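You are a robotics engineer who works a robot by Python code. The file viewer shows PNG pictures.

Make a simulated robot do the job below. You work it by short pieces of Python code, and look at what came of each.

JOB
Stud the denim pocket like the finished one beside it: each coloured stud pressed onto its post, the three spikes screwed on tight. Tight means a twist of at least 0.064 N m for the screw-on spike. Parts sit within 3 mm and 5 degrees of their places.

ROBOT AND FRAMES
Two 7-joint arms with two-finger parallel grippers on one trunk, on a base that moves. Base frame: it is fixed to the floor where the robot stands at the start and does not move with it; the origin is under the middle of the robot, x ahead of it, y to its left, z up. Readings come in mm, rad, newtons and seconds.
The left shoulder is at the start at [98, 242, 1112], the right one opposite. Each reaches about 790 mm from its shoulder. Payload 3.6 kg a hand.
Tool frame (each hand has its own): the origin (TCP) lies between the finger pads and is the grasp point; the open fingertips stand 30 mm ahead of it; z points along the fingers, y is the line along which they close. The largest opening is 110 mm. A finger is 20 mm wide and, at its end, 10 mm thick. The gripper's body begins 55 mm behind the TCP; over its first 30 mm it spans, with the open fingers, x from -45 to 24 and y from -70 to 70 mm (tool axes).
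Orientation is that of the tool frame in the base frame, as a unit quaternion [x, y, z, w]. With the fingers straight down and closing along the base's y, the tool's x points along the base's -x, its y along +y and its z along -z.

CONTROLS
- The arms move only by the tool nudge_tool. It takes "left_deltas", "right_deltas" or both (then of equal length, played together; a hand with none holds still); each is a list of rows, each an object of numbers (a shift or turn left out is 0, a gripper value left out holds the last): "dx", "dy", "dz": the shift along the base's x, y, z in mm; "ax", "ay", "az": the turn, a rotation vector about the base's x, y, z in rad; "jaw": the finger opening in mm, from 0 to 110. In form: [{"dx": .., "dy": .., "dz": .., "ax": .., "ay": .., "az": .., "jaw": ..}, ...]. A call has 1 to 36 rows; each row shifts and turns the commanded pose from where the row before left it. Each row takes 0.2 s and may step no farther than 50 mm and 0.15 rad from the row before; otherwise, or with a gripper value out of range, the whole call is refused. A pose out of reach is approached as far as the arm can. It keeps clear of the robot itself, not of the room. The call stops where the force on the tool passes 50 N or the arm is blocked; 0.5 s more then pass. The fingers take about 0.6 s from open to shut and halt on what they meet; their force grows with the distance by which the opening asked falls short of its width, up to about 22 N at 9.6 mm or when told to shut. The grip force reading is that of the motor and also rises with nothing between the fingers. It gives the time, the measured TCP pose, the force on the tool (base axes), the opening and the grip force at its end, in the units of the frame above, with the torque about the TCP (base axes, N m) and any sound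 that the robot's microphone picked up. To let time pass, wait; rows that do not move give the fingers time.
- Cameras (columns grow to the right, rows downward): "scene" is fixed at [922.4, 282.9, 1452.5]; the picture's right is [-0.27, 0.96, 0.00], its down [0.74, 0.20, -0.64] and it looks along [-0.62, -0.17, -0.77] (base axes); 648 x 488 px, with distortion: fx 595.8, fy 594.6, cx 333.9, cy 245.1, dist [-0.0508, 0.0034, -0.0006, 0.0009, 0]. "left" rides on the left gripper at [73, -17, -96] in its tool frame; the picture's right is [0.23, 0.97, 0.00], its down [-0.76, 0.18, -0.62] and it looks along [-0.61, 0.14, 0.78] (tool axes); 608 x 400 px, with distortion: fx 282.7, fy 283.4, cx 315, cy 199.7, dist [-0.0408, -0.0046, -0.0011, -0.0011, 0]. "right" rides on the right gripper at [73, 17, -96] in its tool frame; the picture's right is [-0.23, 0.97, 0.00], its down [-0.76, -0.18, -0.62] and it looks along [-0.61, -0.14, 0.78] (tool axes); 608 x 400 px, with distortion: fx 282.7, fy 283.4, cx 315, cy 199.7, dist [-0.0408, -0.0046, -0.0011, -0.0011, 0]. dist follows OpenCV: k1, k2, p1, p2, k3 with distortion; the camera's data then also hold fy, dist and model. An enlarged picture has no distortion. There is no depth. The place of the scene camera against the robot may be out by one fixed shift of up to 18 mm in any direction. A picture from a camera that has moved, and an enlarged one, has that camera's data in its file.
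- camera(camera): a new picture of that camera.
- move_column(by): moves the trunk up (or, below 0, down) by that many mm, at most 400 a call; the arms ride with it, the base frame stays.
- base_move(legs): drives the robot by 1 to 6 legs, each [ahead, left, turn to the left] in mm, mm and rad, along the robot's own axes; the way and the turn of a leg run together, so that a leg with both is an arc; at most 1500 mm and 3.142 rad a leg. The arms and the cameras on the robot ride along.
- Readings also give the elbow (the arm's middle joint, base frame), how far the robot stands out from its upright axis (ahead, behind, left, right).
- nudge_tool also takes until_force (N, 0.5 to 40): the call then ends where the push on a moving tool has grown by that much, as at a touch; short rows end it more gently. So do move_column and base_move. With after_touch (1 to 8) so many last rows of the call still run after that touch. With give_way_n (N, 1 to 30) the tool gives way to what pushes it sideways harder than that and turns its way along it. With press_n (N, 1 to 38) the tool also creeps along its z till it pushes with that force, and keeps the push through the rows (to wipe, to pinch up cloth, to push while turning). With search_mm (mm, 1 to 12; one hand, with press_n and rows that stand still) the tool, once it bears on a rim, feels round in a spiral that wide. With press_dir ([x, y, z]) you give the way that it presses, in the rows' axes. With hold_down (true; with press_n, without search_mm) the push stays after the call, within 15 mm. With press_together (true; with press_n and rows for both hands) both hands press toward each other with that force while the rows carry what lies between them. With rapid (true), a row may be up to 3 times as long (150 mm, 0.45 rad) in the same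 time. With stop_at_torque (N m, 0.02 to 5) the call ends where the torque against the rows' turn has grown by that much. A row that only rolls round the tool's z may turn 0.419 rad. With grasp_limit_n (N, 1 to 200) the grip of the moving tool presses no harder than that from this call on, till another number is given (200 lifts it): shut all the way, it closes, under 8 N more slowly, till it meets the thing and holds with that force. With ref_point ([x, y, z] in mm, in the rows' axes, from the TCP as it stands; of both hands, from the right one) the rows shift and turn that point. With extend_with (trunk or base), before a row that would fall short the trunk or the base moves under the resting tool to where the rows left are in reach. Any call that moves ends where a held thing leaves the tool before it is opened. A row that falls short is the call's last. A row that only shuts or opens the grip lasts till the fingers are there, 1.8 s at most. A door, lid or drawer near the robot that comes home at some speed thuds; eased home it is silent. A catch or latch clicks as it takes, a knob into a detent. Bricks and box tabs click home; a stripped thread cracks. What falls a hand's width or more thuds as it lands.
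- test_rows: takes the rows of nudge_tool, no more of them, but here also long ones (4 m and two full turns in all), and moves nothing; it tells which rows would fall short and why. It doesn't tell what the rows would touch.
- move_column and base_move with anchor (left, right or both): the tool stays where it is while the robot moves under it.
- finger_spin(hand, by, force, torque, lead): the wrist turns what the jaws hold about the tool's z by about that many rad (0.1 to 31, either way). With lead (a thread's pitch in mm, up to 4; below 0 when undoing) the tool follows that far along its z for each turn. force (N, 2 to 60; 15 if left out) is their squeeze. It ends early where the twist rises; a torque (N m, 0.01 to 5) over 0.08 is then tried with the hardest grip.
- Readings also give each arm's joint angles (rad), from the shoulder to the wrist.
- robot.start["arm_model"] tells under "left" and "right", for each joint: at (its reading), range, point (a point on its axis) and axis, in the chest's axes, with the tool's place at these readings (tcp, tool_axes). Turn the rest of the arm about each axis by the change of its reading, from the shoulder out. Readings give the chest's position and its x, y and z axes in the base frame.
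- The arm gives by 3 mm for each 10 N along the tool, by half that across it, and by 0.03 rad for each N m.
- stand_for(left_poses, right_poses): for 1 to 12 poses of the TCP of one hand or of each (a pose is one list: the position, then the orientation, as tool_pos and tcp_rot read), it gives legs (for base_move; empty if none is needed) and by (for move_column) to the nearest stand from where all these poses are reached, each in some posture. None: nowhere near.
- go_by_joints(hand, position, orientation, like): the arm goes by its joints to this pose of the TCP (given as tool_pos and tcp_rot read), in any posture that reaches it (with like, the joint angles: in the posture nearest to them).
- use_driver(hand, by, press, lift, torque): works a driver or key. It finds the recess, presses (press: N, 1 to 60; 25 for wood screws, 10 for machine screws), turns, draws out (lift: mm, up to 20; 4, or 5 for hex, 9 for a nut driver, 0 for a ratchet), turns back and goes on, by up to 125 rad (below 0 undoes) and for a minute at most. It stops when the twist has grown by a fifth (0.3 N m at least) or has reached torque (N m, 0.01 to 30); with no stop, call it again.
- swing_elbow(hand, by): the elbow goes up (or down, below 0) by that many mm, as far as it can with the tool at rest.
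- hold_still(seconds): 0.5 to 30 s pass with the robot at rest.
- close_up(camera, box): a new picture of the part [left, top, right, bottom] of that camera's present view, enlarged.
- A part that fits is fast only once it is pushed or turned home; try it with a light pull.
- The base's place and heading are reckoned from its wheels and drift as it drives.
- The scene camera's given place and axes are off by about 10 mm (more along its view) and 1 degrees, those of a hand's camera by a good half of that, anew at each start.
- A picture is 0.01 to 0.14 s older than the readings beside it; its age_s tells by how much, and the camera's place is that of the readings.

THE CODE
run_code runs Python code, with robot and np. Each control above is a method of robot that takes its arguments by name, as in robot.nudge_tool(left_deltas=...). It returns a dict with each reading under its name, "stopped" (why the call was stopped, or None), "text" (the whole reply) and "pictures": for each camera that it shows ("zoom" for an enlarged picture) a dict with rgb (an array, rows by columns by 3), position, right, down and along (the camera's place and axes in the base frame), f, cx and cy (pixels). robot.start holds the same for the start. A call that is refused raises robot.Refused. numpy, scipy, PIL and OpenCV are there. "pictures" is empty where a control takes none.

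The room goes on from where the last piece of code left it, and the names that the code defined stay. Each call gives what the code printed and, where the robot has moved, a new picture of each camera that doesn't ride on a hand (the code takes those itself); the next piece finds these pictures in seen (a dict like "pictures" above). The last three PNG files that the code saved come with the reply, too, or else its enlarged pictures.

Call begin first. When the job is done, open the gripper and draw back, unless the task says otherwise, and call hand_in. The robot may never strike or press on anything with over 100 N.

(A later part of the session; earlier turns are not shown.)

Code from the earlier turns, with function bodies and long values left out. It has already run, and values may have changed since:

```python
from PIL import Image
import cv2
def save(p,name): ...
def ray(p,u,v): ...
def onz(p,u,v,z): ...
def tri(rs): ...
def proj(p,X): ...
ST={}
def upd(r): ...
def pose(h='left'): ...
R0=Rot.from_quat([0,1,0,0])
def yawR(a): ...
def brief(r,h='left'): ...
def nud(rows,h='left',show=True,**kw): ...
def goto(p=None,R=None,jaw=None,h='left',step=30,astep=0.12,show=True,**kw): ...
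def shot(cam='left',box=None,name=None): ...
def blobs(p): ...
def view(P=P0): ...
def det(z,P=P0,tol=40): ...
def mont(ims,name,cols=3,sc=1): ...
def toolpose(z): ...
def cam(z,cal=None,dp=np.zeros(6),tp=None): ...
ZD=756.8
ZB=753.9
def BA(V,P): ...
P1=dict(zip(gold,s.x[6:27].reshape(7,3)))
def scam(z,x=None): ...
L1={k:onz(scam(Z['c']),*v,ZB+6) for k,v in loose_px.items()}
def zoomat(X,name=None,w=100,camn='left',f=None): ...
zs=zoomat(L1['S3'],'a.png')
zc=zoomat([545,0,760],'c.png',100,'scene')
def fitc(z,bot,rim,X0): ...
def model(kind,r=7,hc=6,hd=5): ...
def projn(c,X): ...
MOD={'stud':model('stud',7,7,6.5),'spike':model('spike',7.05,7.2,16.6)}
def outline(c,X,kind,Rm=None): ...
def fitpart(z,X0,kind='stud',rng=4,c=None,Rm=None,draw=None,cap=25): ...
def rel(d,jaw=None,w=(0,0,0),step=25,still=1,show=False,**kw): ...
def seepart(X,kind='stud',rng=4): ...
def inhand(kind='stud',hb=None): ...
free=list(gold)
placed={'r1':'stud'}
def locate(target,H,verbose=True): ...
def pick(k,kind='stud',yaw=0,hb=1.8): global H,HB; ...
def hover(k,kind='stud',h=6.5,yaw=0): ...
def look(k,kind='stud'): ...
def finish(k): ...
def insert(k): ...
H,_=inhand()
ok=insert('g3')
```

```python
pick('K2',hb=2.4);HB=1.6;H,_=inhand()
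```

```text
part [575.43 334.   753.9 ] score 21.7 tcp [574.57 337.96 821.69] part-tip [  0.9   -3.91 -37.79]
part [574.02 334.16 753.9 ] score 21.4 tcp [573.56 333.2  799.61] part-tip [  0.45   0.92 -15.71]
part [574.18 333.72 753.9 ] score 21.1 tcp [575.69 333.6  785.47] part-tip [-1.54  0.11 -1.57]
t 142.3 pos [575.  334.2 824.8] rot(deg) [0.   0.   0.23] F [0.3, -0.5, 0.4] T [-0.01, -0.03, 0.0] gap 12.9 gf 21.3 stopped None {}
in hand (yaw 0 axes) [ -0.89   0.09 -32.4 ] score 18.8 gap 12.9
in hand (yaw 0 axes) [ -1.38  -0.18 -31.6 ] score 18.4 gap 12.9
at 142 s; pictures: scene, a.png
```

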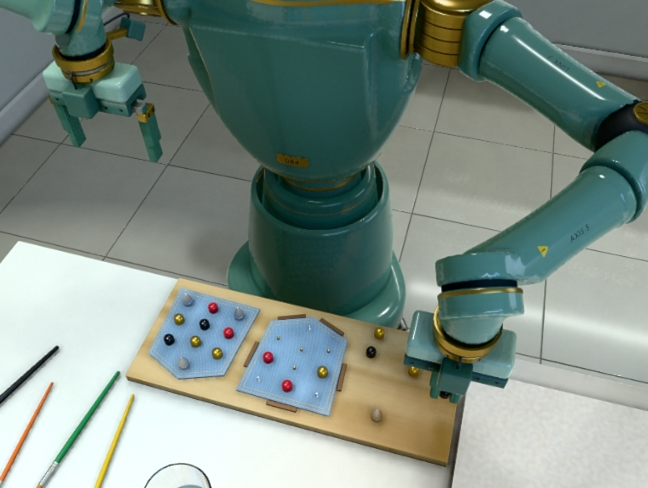

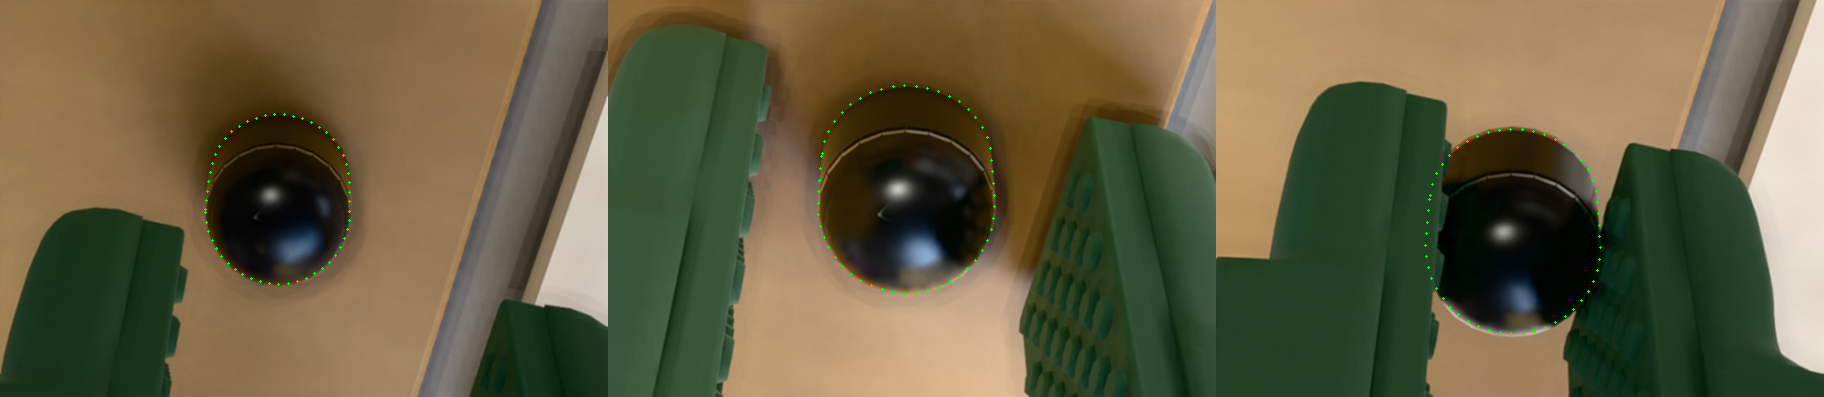

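```python
HB=1.8;H,_=inhand()
ok=insert('k2');print(ok)
if ok:finish('k2')
```

```text
in hand (yaw 0 axes) [ -1.26  -0.14 -31.8 ] score 18.4 gap 12.9
  used g1 g2 k1 k2 r1 g3 rms 0.68 dp [ 0.83  0.51 -0.76] err [ -1.79   0.17 -31.63]
  used g1 g2 k1 r1 g3 rms 0.34 dp [ 0.57  0.43 -0.18] err [  0.15  -0.16 -11.23]
  used g1 g2 k1 r1 g3 rms 0.32 dp [-0.16  0.4   0.3 ] err [-0.01 -0.57 -6.56]
t 150.6 pos [573.7 140.  790.3] rot(deg) [0.   0.11 0.23] F [-1.2, 1.1, 1.9] T [0.03, 0.03, -0.04] gap 12.9 gf 22.2 stopped stopped in row 18 (left hand): the force on the tool changed by as much as was asked; the commanded pose now lies on the row's line, as far along as the tool got {'heard': 'snap'}
  used g1 g2 k1 r1 g3 rms 0.36 dp [ 0.75 -0.82 -0.83] err [0.01 0.11 0.04]
in hand (yaw 0 axes) [ -1.11   0.05 -31.8 ] score 17.8 gap 12.9
True
t 151.8 pos [573.9 139.9 790.2] rot(deg) [0.   0.11 0.23] F [-2.5, 0.6, 8.0] T [0.02, 0.07, -0.02] gap 12.9 gf 22.2 stopped None {}
  used g1 g2 k1 r1 g3 rms 0.33 dp [ 0.56 -0.71 -0.74] err [0.02 0.11 0.07]
t 152.4 pos [574.  139.9 790.3] rot(deg) [0.   0.   0.23] F [1.5, 1.2, 1.6] T [0.01, -0.04, 0.01] gap 12.9 gf 21.7 stopped None {}
  used g1 g2 k1 r1 rms 0.56 dp [ 0.26  0.45 -0.82] err [  1.01   0.34 -35.33]
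k2 seat offset [-0.1  -0.06] 22.027933
at 155 s; pictures: scene, a.png, b.png
```

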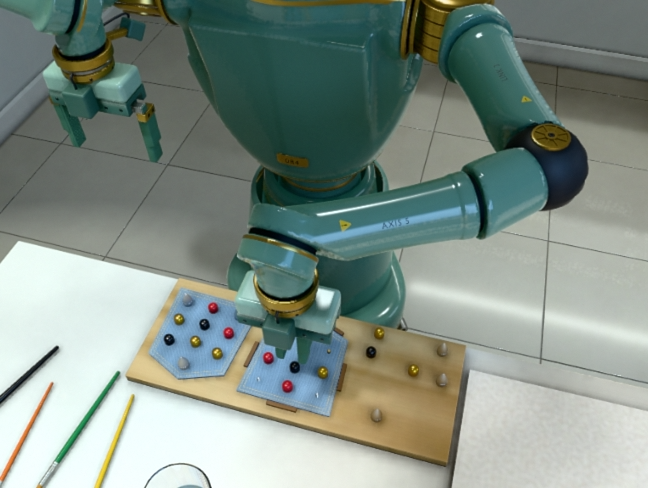

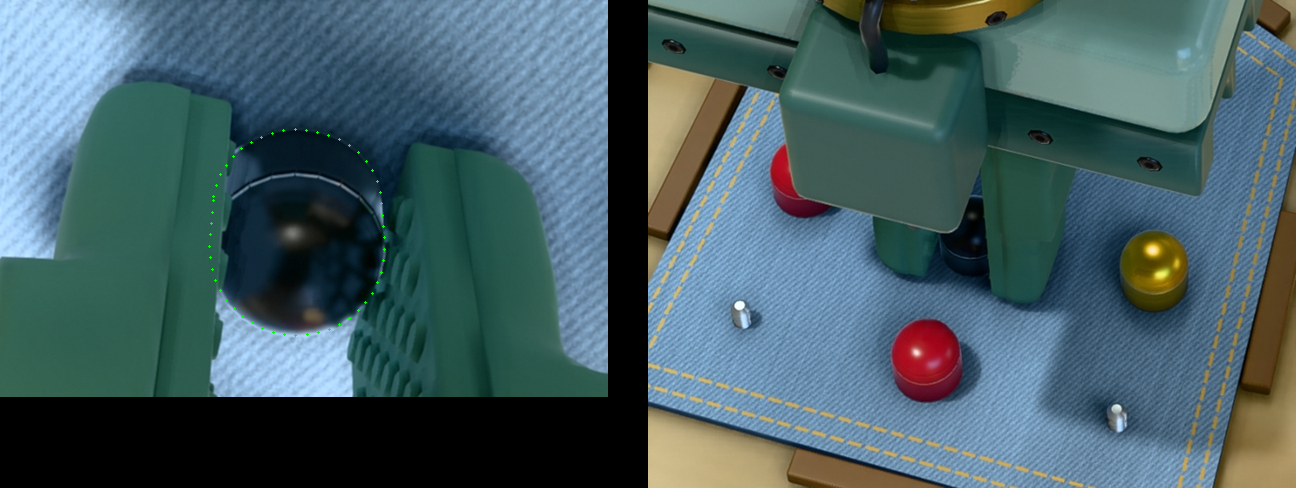

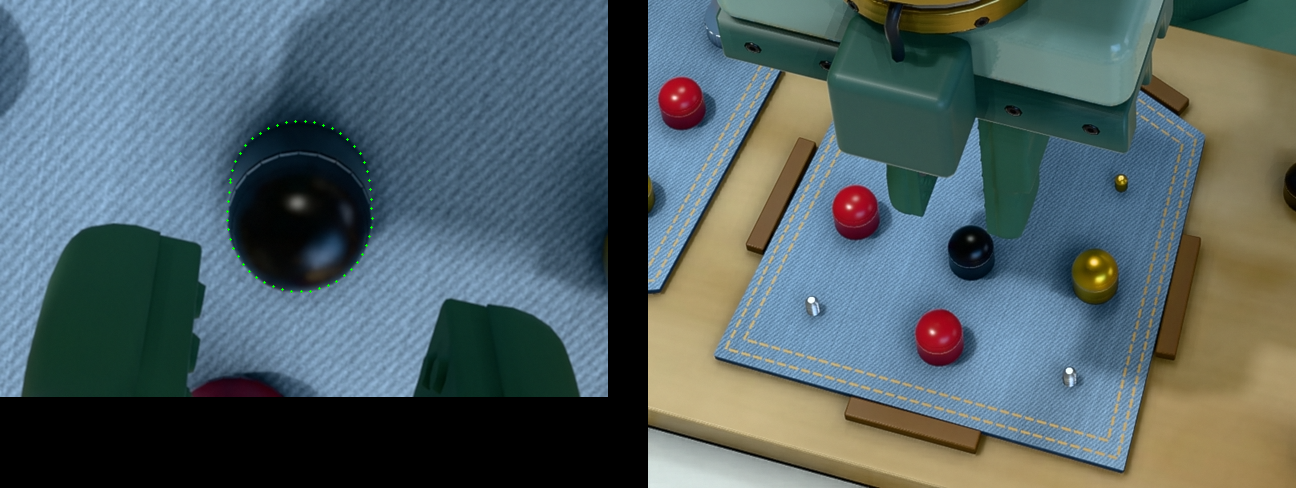

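```python
pick('G2',hb=2.4);HB=1.8;H,z=inhand();Image.open('a.png').save('c.png')
assert abs(H[0])<3 and abs(H[1])<0.7 and 12<ST['left_finger_gap']<14
ok=insert('g2');print(ok)
if ok:finish('g2')
```

```text
part [533.14 291.55 753.9 ] score 22.5 tcp [534.62 293.55 818.83] part-tip [ -1.45  -2.07 -34.93]
part [533.12 290.81 753.9 ] score 23.1 tcp [533.28 291.4  800.72] part-tip [ -0.13  -0.6  -16.82]
part [533.84 291.42 753.9 ] score 22.4 tcp [533.75 290.41 786.58] part-tip [ 0.11  0.99 -2.68]
t 164.0 pos [533.8 288.9 824.3] rot(deg) [ 0.11  0.   -0.11] F [0.2, 0.0, 0.0] T [0.0, -0.03, -0.01] gap 13.3 gf 21.8 stopped None {}
in hand (yaw 0 axes) [  0.35   0.31 -32.4 ] score 19.4 gap 13.3
in hand (yaw 0 axes) [ -0.03   0.2  -31.8 ] score 19.6 gap 13.3
  used g1 g2 k1 r1 rms 0.25 dp [-0.13 -0.23 -0.1 ] err [  2.49  -1.16 -31.64]
  used g1 k1 r1 rms 0.35 dp [ 0.33 -0.93  0.24] err [ -1.02  -0.56 -11.03]
  used g1 k1 r1 rms 0.34 dp [ 0.06 -0.42  0.09] err [-0.71 -0.27 -6.51]
t 170.7 pos [544.9 138.2 791.9] rot(deg) [ 0.23  0.   -0.11] F [-0.1, 0.8, 1.3] T [-0.01, -0.01, -0.01] gap 13.3 gf 21.8 stopped stopped in row 12 (left hand): the force on the tool changed by as much as was asked; the commanded pose now lies on the row's line, as far along as the tool got {}
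  used g1 k1 r1 rms 0.37 dp [-0.52  0.59 -0.66] err [-1.32 -0.06 -2.44]
t 171.7 pos [545.3 138.8 790.9] rot(deg) [ 0.23  0.   -0.11] F [-1.6, 0.6, 0.9] T [0.02, 0.06, 0.02] gap 13.3 gf 21.8 stopped None {}
  used g1 k1 r1 rms 0.34 dp [-0.92  0.26 -0.63] err [-1.08 -0.04 -1.66]
t 172.8 pos [544.8 139.7 790.6] rot(deg) [ 0.11  0.   -0.11] F [-2.3, -0.5, 0.1] T [-0.03, 0.03, 0.03] gap 13.3 gf 22.3 stopped None {}
  used g1 k1 r1 rms 0.33 dp [-0.25 -1.07 -0.49] err [-1.09 -0.28 -0.83]
t 173.9 pos [545.5 140.  787.3] rot(deg) [ 0.11  0.   -0.11] F [-0.3, 0.2, -0.1] T [0.0, 0.01, 0.01] gap 13.2 gf 21.7 stopped None {'heard': 'snap'}
  used g1 k1 r1 rms 0.40 dp [-1.23 -0.75  0.26] err [-0.68 -0.15  1.13]
in hand (yaw 0 axes) [  0.01   0.31 -31.8 ] score 20.2 gap 13.2
True
t 175.1 pos [545.6 140.  787. ] rot(deg) [ 0.11  0.   -0.11] F [-0.7, -0.7, 9.7] T [-0.04, 0.02, 0.04] gap 13.2 gf 22.2 stopped None {}
  used g1 k1 r1 rms 0.42 dp [-1.33 -0.64  0.35] err [-0.71 -0.23  1.3 ]
t 175.8 pos [545.7 140.  787.3] rot(deg) [ 0.11  0.   -0.11] F [-1.6, 0.2, -0.2] T [-0.02, 0.03, 0.02] gap 13.2 gf 22.1 stopped None {}
  used g1 k1 r1 rms 0.25 dp [-0.49 -0.31 -0.77] err [ -0.56   0.13 -34.42]
g2 seat offset [0.09 0.01] 22.644085
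at 178 s; pictures: scene, c.png, a.png, b.png
```

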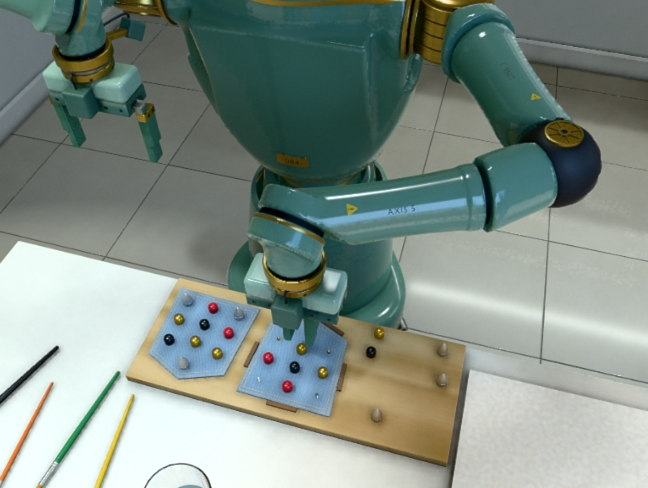

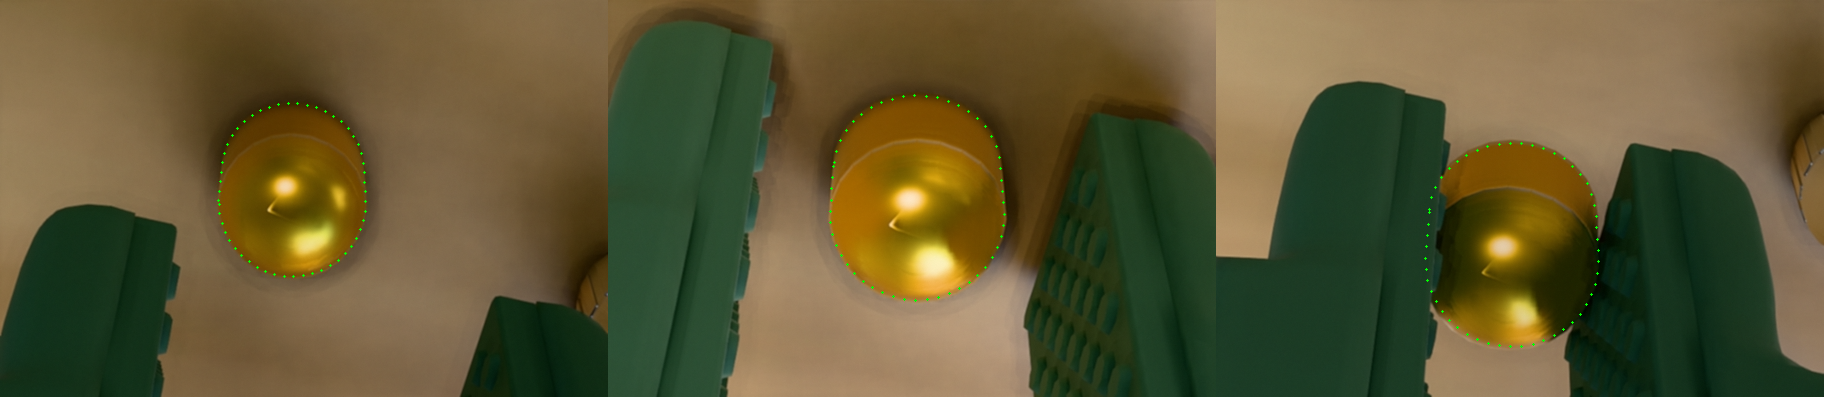

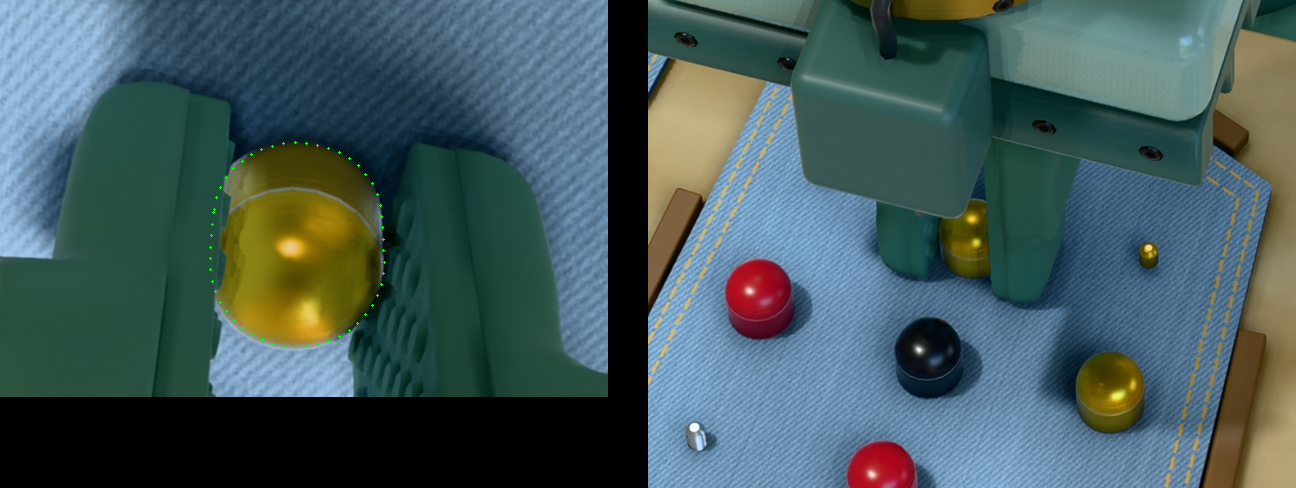

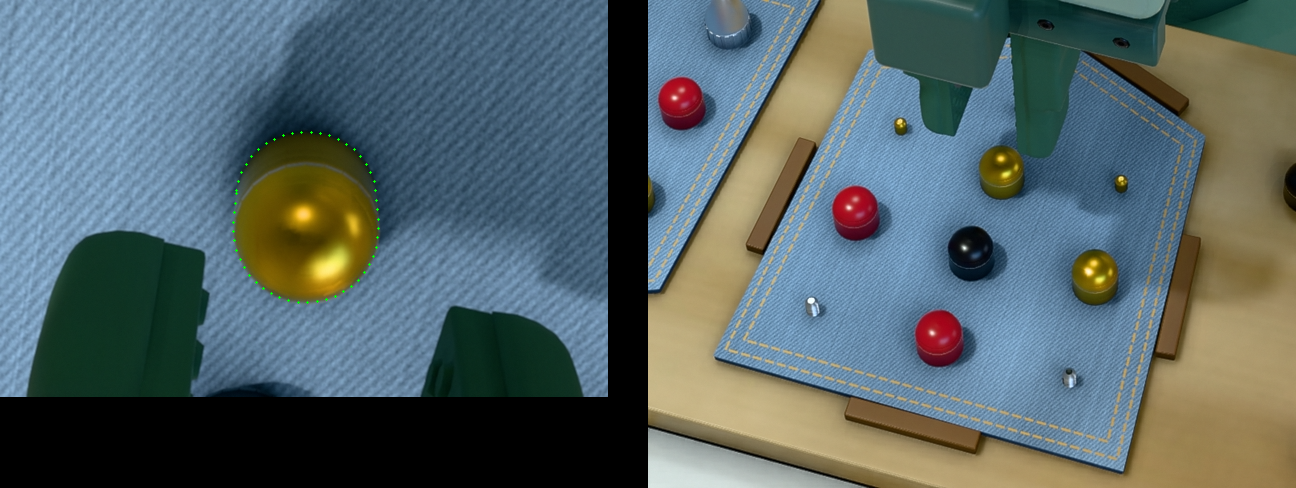

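```python
pick('G1',hb=2.4);HB=1.7;H,z=inhand();Image.open('a.png').save('c.png')
assert abs(H[0])<3 and abs(H[1])<0.7 and 12<ST['left_finger_gap']<14
ok=insert('g1');print(ok)
if ok:finish('g1')
```

```text
part [489.56 235.12 753.9 ] score 23.0 tcp [488.11 237.92 822.27] part-tip [  1.46  -2.73 -38.37]
part [489.5  235.58 753.9 ] score 22.7 tcp [491.09 235.64 798.8 ] part-tip [ -1.6  -0.  -14.9]
part [490.41 234.84 753.9 ] score 22.6 tcp [490.42 234.65 786.69] part-tip [ 0.02  0.25 -2.79]
t 186.7 pos [491.3 233.1 824.2] rot(deg) [-0.23  0.11 -0.11] F [-0.3, 0.1, -0.8] T [0.02, 0.01, 0.05] gap 12.9 gf 22.3 stopped None {}
in hand (yaw 0 axes) [  0.01   0.2  -32.4 ] score 19.1 gap 12.9
in hand (yaw 0 axes) [ -0.4    0.09 -31.7 ] score 18.8 gap 12.9
  used g1 k1 g3 rms 0.35 dp [ 0.12 -1.17  0.11] err [  1.37  -1.07 -33.56]
  used k1 rms 0.09 dp [-0.73 -0.93 -1.16] err [-0.34 -0.56 -9.27]
  used k1 rms 0.08 dp [-0.72 -0.57 -0.85] err [-0.36  0.52 -7.23]
  used k1 rms 0.08 dp [-0.7  -0.57 -0.84] err [-0.38  0.41 -7.24]
t 195.6 pos [536.  103.4 788.9] rot(deg) [ 0.23 -0.11  0.11] F [-1.1, 0.9, 2.1] T [-0.02, 0.02, 0.0] gap 12.9 gf 21.4 stopped stopped in row 20 (left hand): the force on the tool changed by as much as was asked; the commanded pose now lies on the row's line, as far along as the tool got {'heard': 'snap'}
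  used k1 rms 0.06 dp [-0.74 -0.23 -0.58] err [ 0.37 -0.53  0.76]
in hand (yaw 0 axes) [ -0.48   0.2  -31.7 ] score 19.6 gap 12.9
True
t 196.8 pos [535.9 103.2 788.8] rot(deg) [ 0.11 -0.23  0.  ] F [1.0, 1.1, 8.4] T [0.05, -0.01, -0.02] gap 12.9 gf 21.9 stopped None {}
  used k1 rms 0.03 dp [-0.26 -0.11 -0.23] err [ 0.45 -0.29  0.37]
t 197.4 pos [534.3 102.2 790.2] rot(deg) [0.23 0.   0.  ] F [-0.4, 0.7, -0.3] T [-0.03, 0.03, -0.02] gap 12.9 gf 22.4 stopped None {}
  used k1 g3 rms 0.30 dp [-0.44  0.39 -0.43] err [  0.05  -0.52 -35.05]
g1 seat offset [-0.51  0.12] 22.505016
at 200 s; pictures: scene, c.png, a.png, b.png
```

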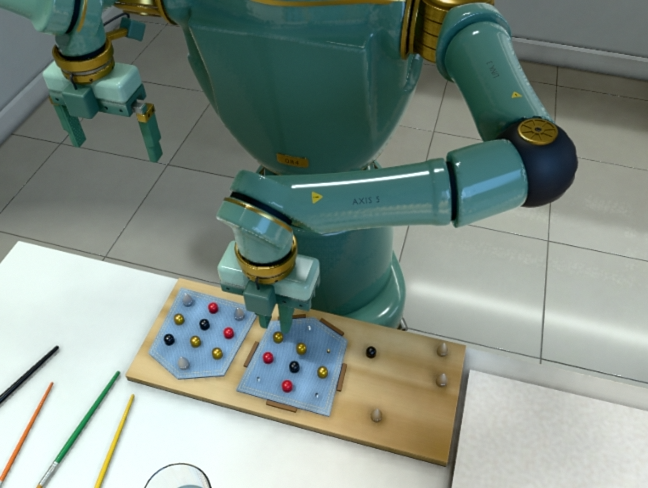

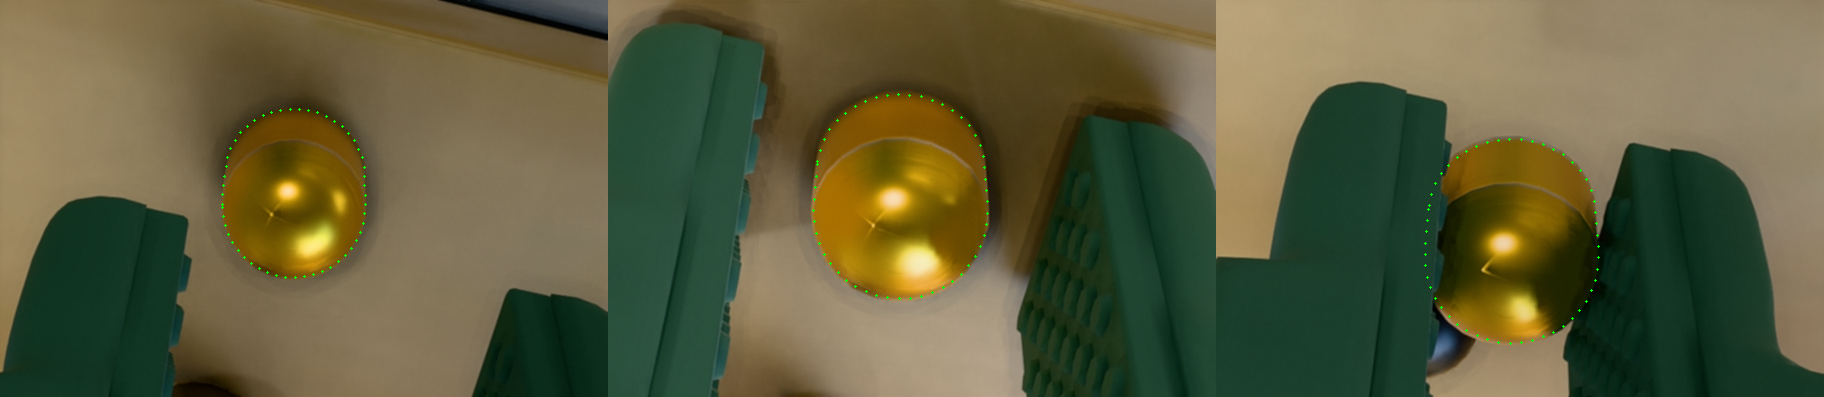

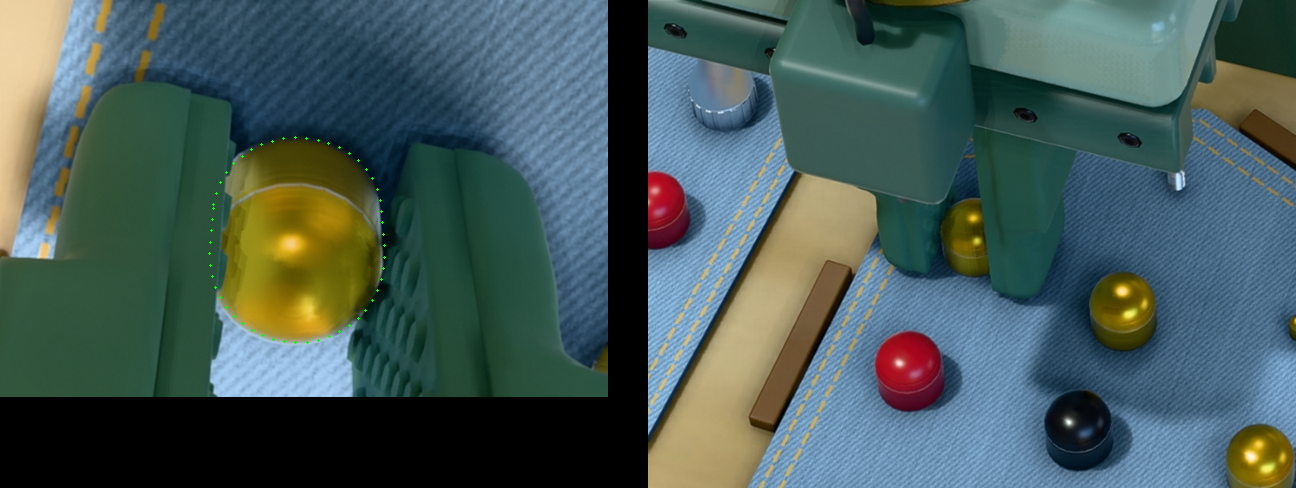

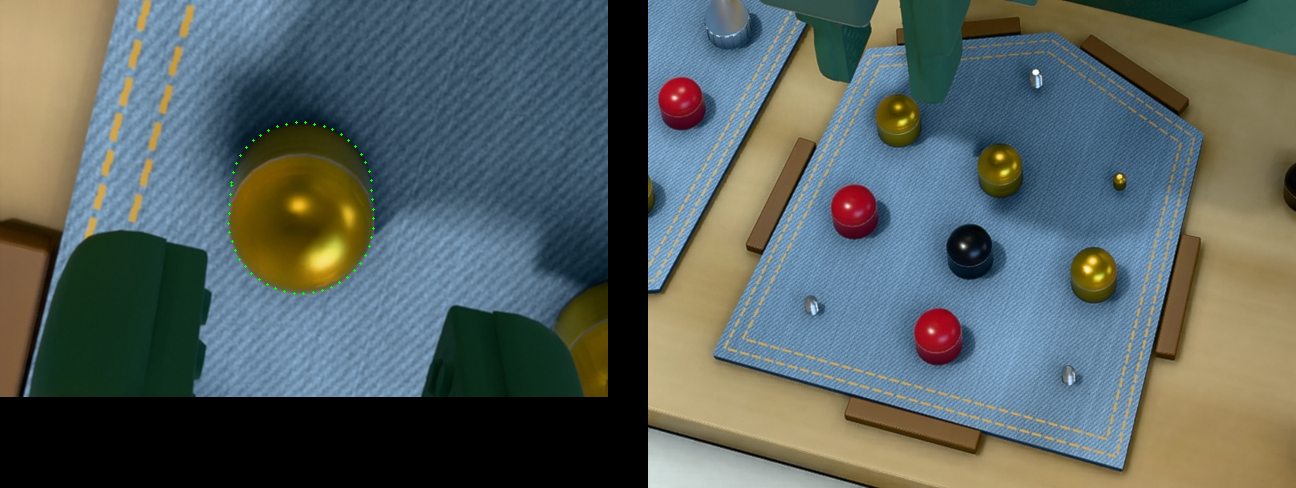

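```python
pick('K1',hb=2.4);HB=1.7;H,z=inhand();Image.open('a.png').save('c.png')
assert abs(H[0])<3 and abs(H[1])<0.7 and 12<ST['left_finger_gap']<14
e=hover('k1');shot(name='b.png');
```

```text
part [521.52 230.57 753.9 ] score 23.2 tcp [519.53 233.14 820.29] part-tip [  1.95  -2.53 -36.39]
part [521.46 230.85 753.9 ] score 22.0 tcp [521.93 230.61 798.11] part-tip [ -0.56   0.21 -14.21]
part [521.81 230.86 753.9 ] score 21.4 tcp [522.66 231.18 785.79] part-tip [-0.93 -0.35 -1.89]
t 209.8 pos [522.4 230.8 824.7] rot(deg) [0.11 0.   0.  ] F [0.3, 1.7, 0.4] T [0.01, 0.0, 0.01] gap 13.2 gf 21.9 stopped None {}
in hand (yaw 0 axes) [ -0.96  -0.14 -32.4 ] score 18.7 gap 13.2
in hand (yaw 0 axes) [ -1.38  -0.29 -31.7 ] score 18.5 gap 13.2
  used k1 r1 r2 k2 g2 g1 rms 0.14 dp [-0.47  0.45 -0.43] err [  1.44  -0.42 -32.88]
  used r1 k2 g2 g1 rms 0.25 dp [-0.16 -0.17 -0.54] err [ -0.34  -0.82 -10.73]
  used r1 k2 g2 g1 rms 0.32 dp [-0.85 -0.22 -0.25] err [-0.77  0.03 -4.96]
at 213 s; pictures: scene, a.png, c.png, b.png
```

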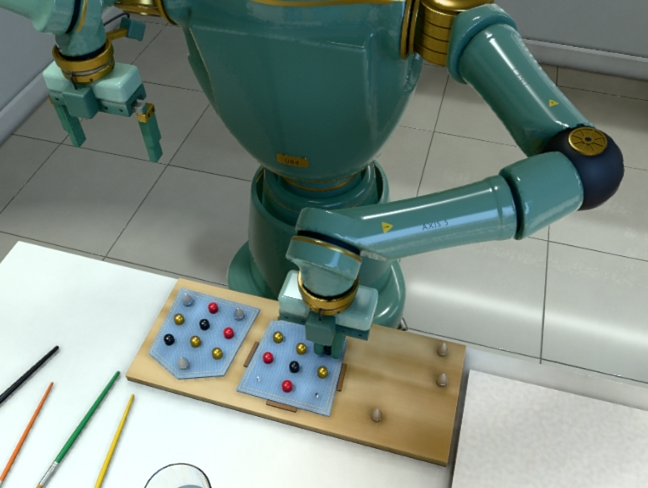

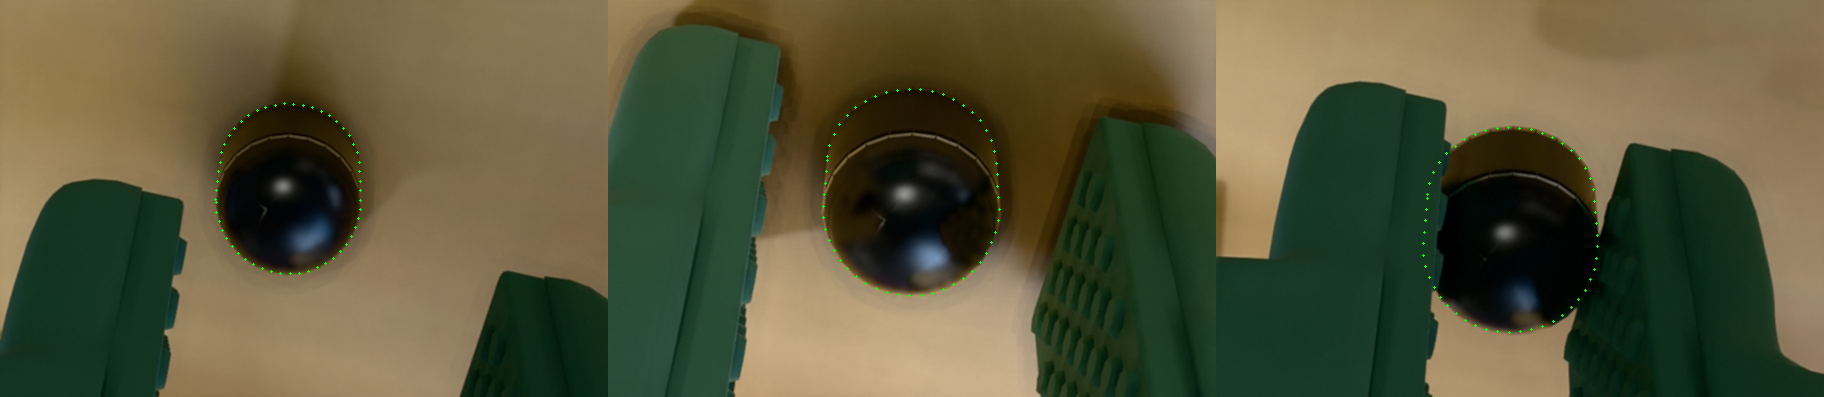

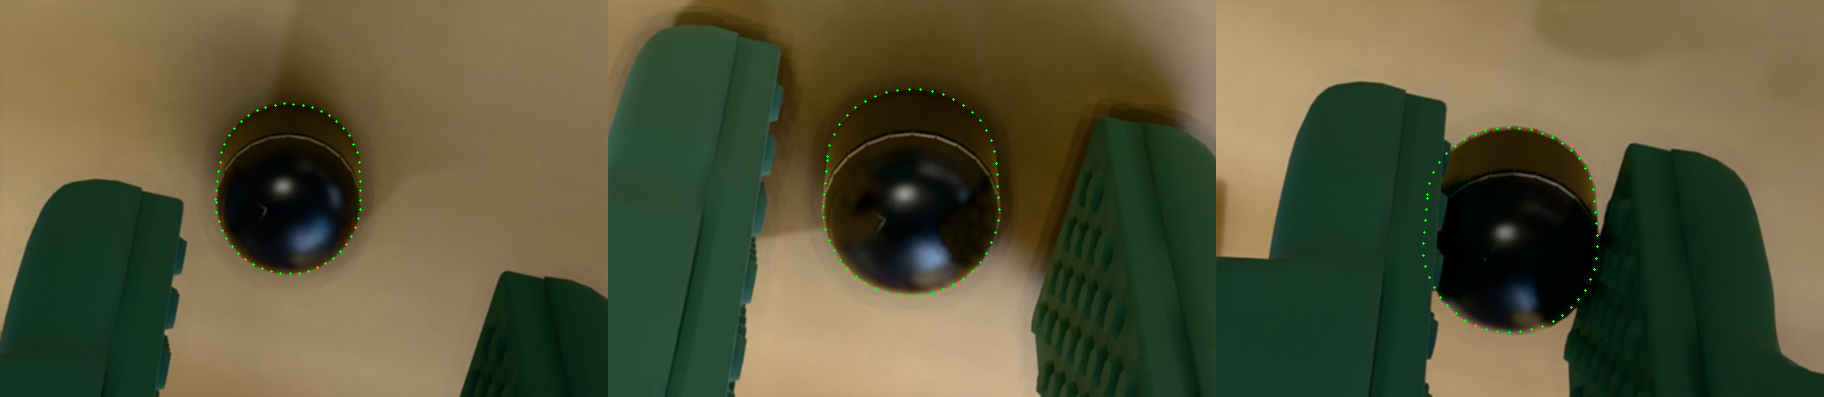

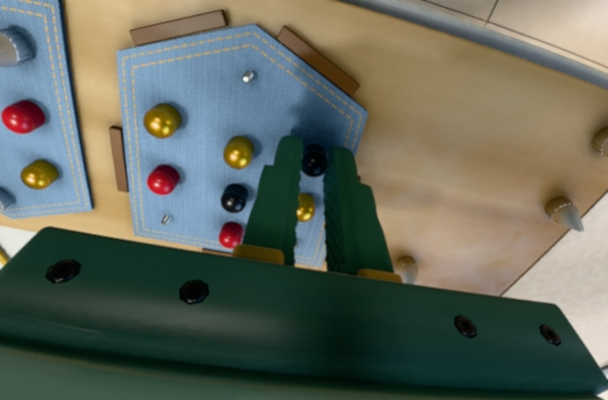

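```python
k='k1'
r=nud([{'dz':-0.5}]*20,until_force=3);e=locate(k,H);snap='heard' in r
for i in range(8):
    if snap:break
    if e[2]<-3 and r['left_wrist_force'][2]>2.5:print('stands on the post');break
    r=nud([{'dz':-0.5},{'dz':-0.5},{},{},{}]);e=locate(k,H);snap='heard' in r
    if r['left_wrist_force'][2]>9:break
print(snap)
if snap:
    finish(k)
    goto([560,139,835],R0,jaw=90);nud([{}]*2,show=False);locate('k2',H)
    ims=[];SP={}
    for s_ in ['Sa','Sb','Sc']:
        z=zoomat(P1[s_]);c=cam(z,dp=locate.dp);SP[s_]=(z,c);im=z['rgb'].copy()
        uv=projn(c,model('spike',2,4.5,0)[:120]+np.r_[P1[s_][:2],ZD])
        for q in uv[::5]:cv2.circle(im,(int(round(q[0])),int(round(q[1]))),0,(255,0,0),-1)
        ims.append(cv2.resize(im[130:270,234:374],None,fx=4,fy=4,interpolation=cv2.INTER_CUBIC))
    mont(ims,'c.png')
```

```text
t 214.8 pos [539.2 175.1 793.7] rot(deg) [-0.34  0.   -0.11] F [0.6, 1.4, 0.8] T [0.03, 0.02, 0.02] gap 13.2 gf 21.6 stopped stopped in row 8 (left hand): the force on the tool changed by as much as was asked; the commanded pose now lies on the row's line, as far along as the tool got {}
  used r1 k2 g2 g1 rms 0.28 dp [-1.17  0.12 -0.71] err [-1.37  0.12 -4.76]
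t 215.8 pos [537.1 175.3 793.9] rot(deg) [-0.34  0.   -0.11] F [-0.1, 0.0, 2.3] T [-0.08, -0.01, 0.0] gap 13.2 gf 22.5 stopped None {}
  used r1 k2 g2 g1 rms 0.26 dp [-0.42  0.37 -0.95] err [-0.57 -0.13 -3.98]
t 217.1 pos [538.3 175.8 792.4] rot(deg) [-0.34  0.11 -0.11] F [-0.6, -1.6, 0.6] T [-0.03, 0.07, 0.02] gap 13.2 gf 21.9 stopped None {}
  used r1 k2 g2 g1 rms 0.30 dp [-0.95  0.43 -1.1 ] err [-0.23 -0.03 -2.08]
t 218.1 pos [538.4 175.8 792.6] rot(deg) [-0.34  0.11 -0.11] F [-0.6, -0.8, -0.6] T [0.0, 0.03, -0.03] gap 13.2 gf 22.0 stopped None {}
  used r1 k2 g2 g1 rms 0.27 dp [-0.98  0.21 -1.22] err [-0.32  0.12 -2.15]
t 219.2 pos [538.4 174.4 789.6] rot(deg) [-0.34  0.11 -0.11] F [-2.0, 0.7, 0.0] T [0.01, 0.08, -0.01] gap 13.2 gf 21.8 stopped None {}
  used r1 k2 g2 g1 rms 0.32 dp [-1.59  0.75 -0.52] err [-0.37  0.2  -0.48]
t 220.3 pos [538.3 174.2 789.1] rot(deg) [-0.34  0.11 -0.11] F [-2.0, 0.0, 1.8] T [0.01, 0.04, 0.04] gap 13.2 gf 21.8 stopped None {}
  used r1 k2 g2 g1 rms 0.31 dp [-0.64  0.07 -0.3 ] err [-0.36  0.36  0.01]
t 221.4 pos [538.  174.3 789.4] rot(deg) [-0.23  0.11 -0.11] F [-2.7, 1.5, 6.0] T [0.01, 0.07, -0.02] gap 13.2 gf 21.8 stopped None {'heard': 'snap'}
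  used r1 k2 g2 g1 rms 0.31 dp [-0.81  0.12 -0.3 ] err [ 0.11  0.19 -0.3 ]
True
t 222.7 pos [538.  174.2 789.4] rot(deg) [-0.34  0.   -0.11] F [-2.8, 1.0, 6.7] T [0.06, 0.07, -0.02] gap 13.2 gf 22.5 stopped None {}
  used r1 k2 g2 g1 rms 0.30 dp [-0.75  0.15 -0.37] err [ 0.04  0.23 -0.21]
t 223.4 pos [538.  174.2 789.5] rot(deg) [-0.34  0.11 -0.11] F [-2.7, 0.0, 1.8] T [0.02, 0.02, 0.0] gap 13.2 gf 21.2 stopped None {}
  used r1 k2 g2 g1 rms 0.35 dp [-0.85 -0.07 -0.28] err [ -0.18  -0.91 -34.64]
k1 seat offset [0.13 0.13] 22.816402
t 226.9 pos [560.  137.6 837.5] rot(deg) [ 0.   -0.23  0.  ] F [-0.9, 0.6, -0.1] T [-0.01, 0.04, 0.0] gap 90.0 gf 0.1 stopped None {}
  used r1 g2 g1 k1 rms 0.33 dp [ 0.24  0.55 -0.85] err [ 14.19   0.87 -46.85]
at 227 s; pictures: scene, b.png, c.png
```

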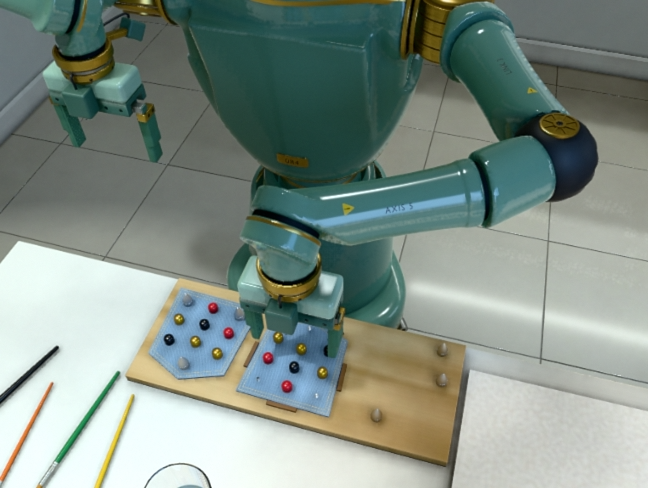

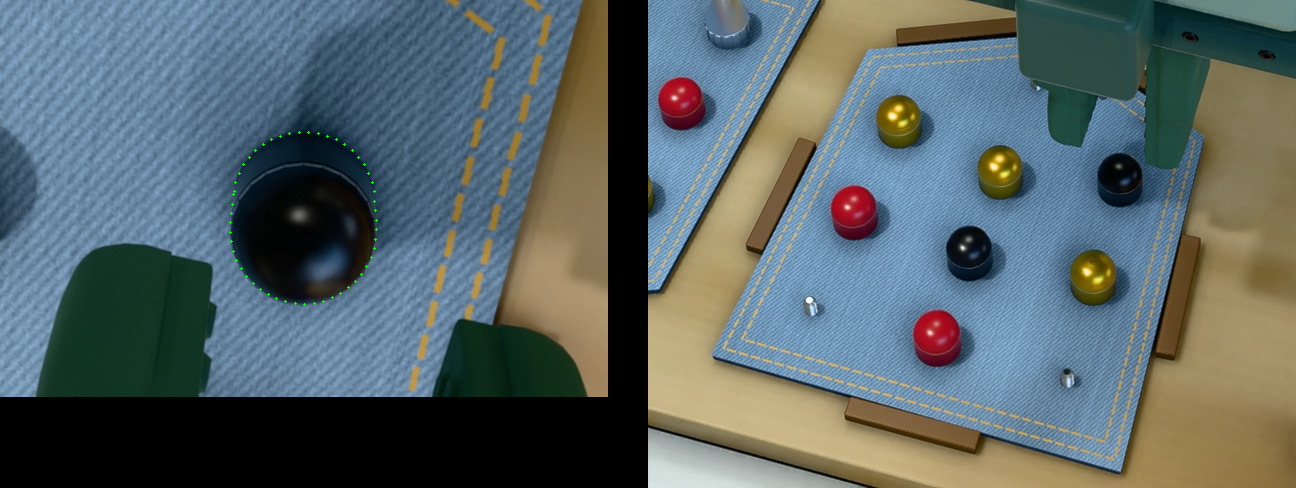

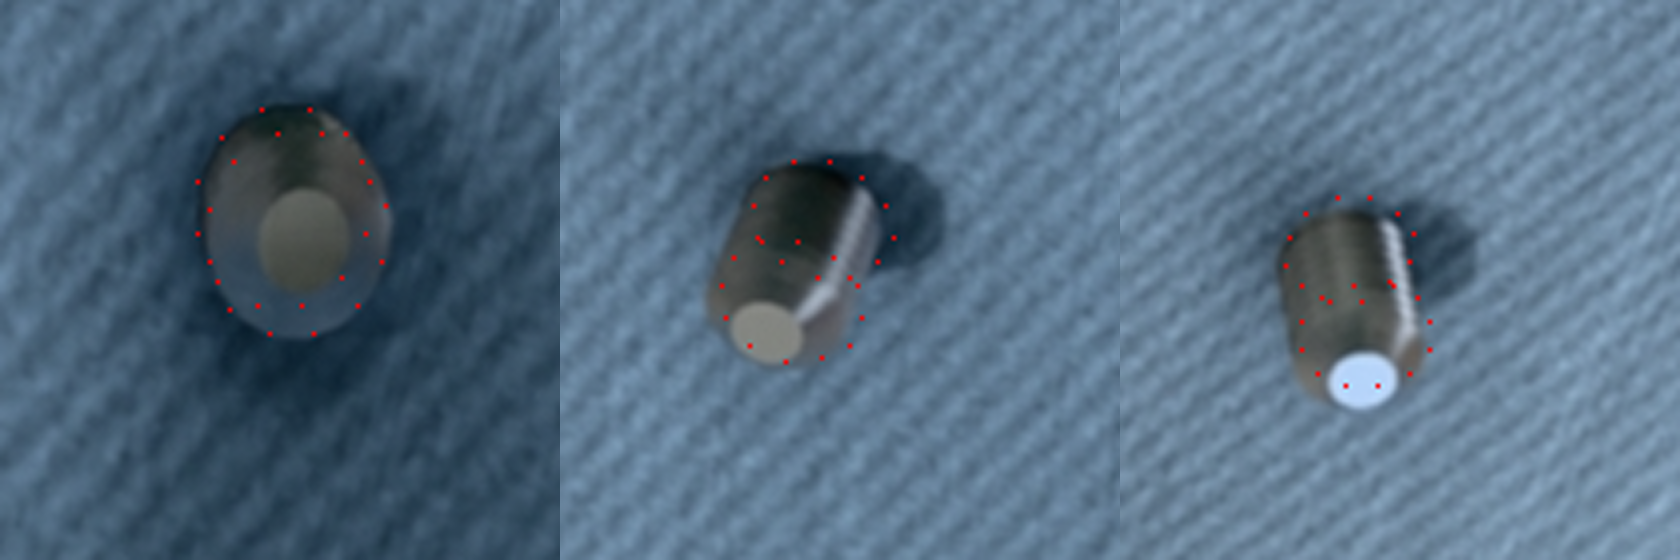

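```python
for s_,u in dict(Sa=(310,190),Sb=(285.75,213.25),Sc=(294.75,225.25)).items():
    print(s_,[onz(SP[s_][1],*u,ZD+h)[:2] for h in (5,5.5,6)])
def spikemodel(p):
    a=np.linspace(0,2*np.pi,60,endpoint=False);prof=[(7.05,0),(7.05,7.2)]+[(0.7+6.2*(1-s**p),7.2+16.3*s) for s in np.linspace(0,1,14)]
    return np.vstack([np.c_[r*np.cos(a),r*np.sin(a),np.full(60,h)] for r,h in prof])
ims=[]
for p in [1.0,1.3,1.6]:
    MOD['spike']=spikemodel(p);print(p,fitpart(zs,[608.92,258.72,ZB],'spike',1),fitpart(zc,np.r_[onz(scam(zc),537,185,ZD+3)[:2],ZD],'spike',3,c=scam(zc)));ims.append(np.vstack([zs['ov'][60:320,170:430],zc['ov'][100:230,470:600].repeat(2,0).repeat(2,1)]))
mont(ims,'a.png',3,2)
```

```text
Sa [array([507.33, 139.45]), array([507.28, 139.4 ]), array([507.23, 139.35])]
Sb [array([603.18,  98.94]), array([602.84,  99.01]), array([602.51,  99.08])]
Sc [array([603.13, 180.44]), array([602.8 , 180.27]), array([602.46, 180.09])]
1.0 (array([609.23, 258.96, 753.9 ]), np.float32(15.308866)) (array([514.89,  37.28, 756.8 ]), np.float32(17.444881))
1.3 (array([609.01, 258.66, 753.9 ]), np.float32(16.019564)) (array([516.04,  37.81, 756.8 ]), np.float32(17.906517))
1.6 (array([608.86, 258.59, 753.9 ]), np.float32(14.073282)) (array([516.15,  37.92, 756.8 ]), np.float32(17.501713))
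at 227 s; pictures: a.png
```

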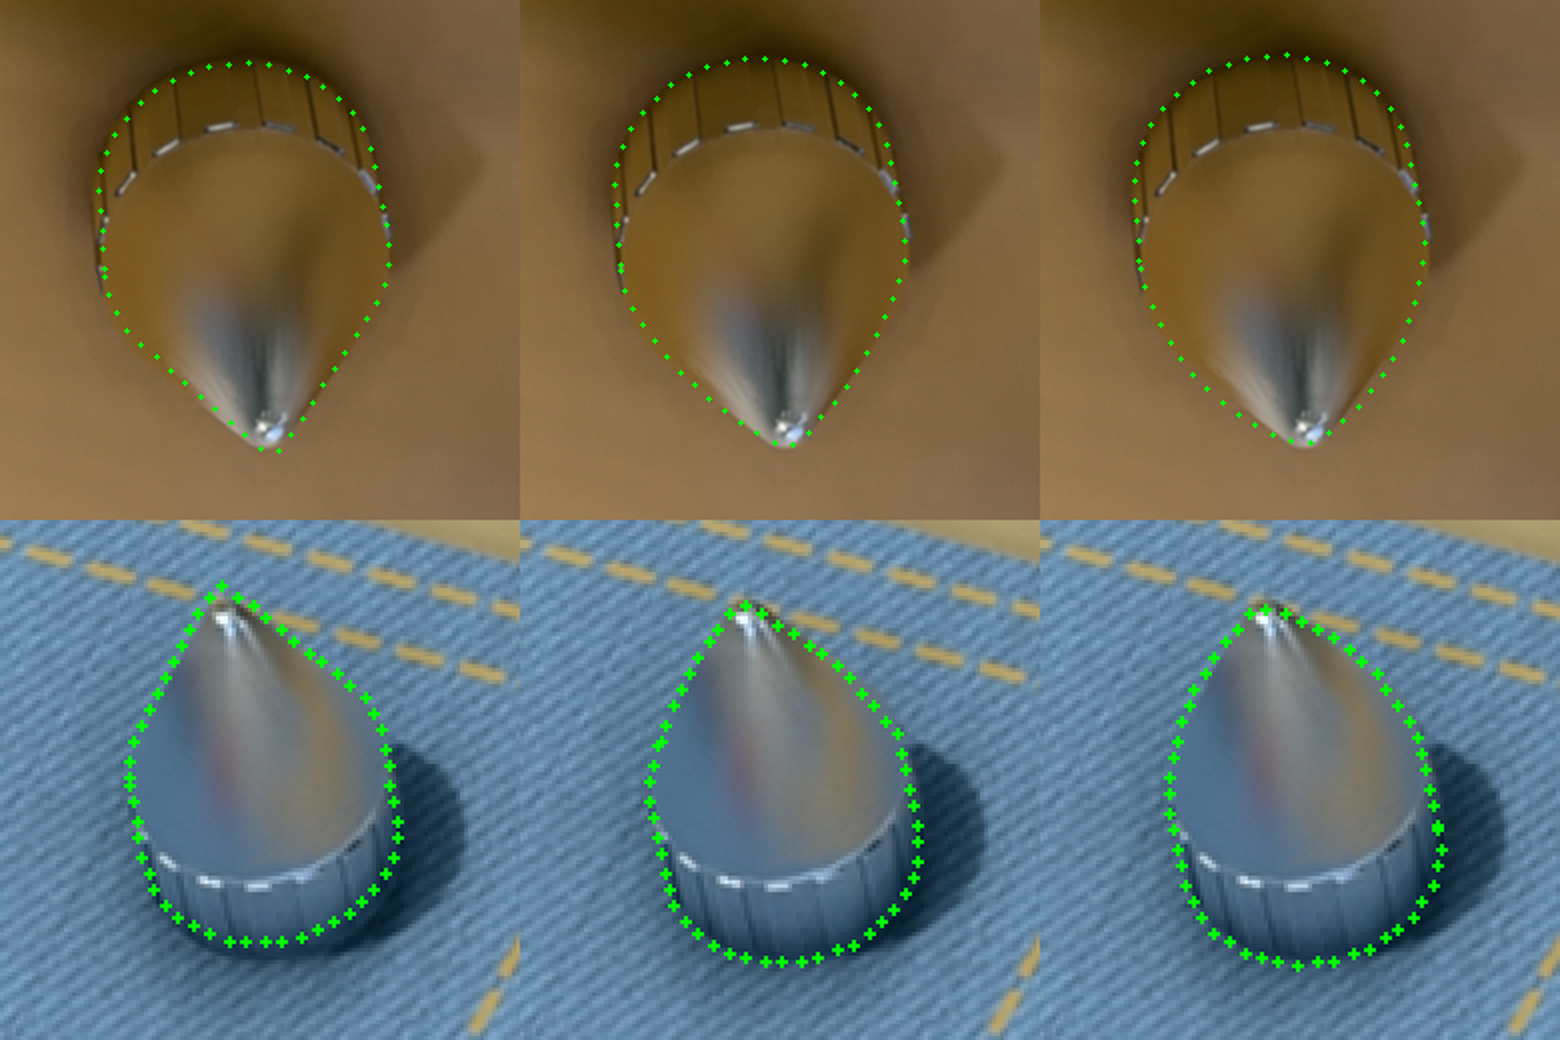

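```python
def spikemodel(p):
    a=np.linspace(0,2*np.pi,60,endpoint=False);prof=[(7.05,0),(7.05,7.2)]+[(0.7+6.2*(1-s**p),7.2+16.6*s) for s in np.linspace(0,1,14)]
    return np.vstack([np.c_[r*np.cos(a),r*np.sin(a),np.full(60,h)] for r,h in prof])
MOD['spike']=spikemodel(1.25)
P1['Sa'][:2]=[507.25,139.35];P1['Sb'][:2]=[602.3,99.2];P1['Sc'][:2]=[602.2,179.95]
def pickspike_a(k,hb=3.0):
    X=L1[k]
    if pose()[0][2]<825:rel([0,0,830-pose()[0][2]])
    goto([X[0],X[1]-1.5,830],R0,jaw=24 if abs(ST['left_finger_gap']-24)>4 else None,show=False);nud([{}]*2,show=False)
    Y,tip,z1=seepart(X,'spike');d=Y-tip
    assert np.hypot(*(Y-X)[:2])<3.5,'part not where expected'
    rel([d[0],d[1],d[2]+16],step=12)
    Y,tip,z2=seepart(Y,'spike',2.5);d=Y-tip
    assert np.hypot(*d[:2])<3
    rel([d[0],d[1],d[2]+5],step=6,still=0)
    r=nud([{'dz':-1}]*9,until_force=2,show=False);assert r['stopped'] and abs(pose()[0][2]-783.8)<2.5,'no touch'
    rel([0,0,hb])
    for i in range(5):
        Y,tip,z3=seepart(Y,'spike',2.5);d=Y-tip
        if abs(d[0])<0.4 and abs(d[1])<0.8:break
        rel([d[0]*.8,d[1]*.8,0],still=2)
    mont([z1['ov'],z2['ov'],z3['ov']],'a.png',3);return d
d=pickspike_a('S3')
```

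```text
part [608.29 258.03 753.9 ] score 14.2 tcp [610.57 258.39 828.64] part-tip [ -2.19  -0.49 -44.74]
part [608.38 257.63 753.9 ] score 15.4 tcp [608.81 258.34 799.87] part-tip [ -0.33  -0.82 -15.97]
part [608.24 258.24 753.9 ] score 17.3 tcp [608.76 257.44 786.77] part-tip [-0.43  0.69 -2.87]
part [608.29 258.25 753.9 ] score 17.1 tcp [608.76 257.6  786.77] part-tip [-0.38  0.54 -2.87]
at 235 s; pictures: scene, a.png
```

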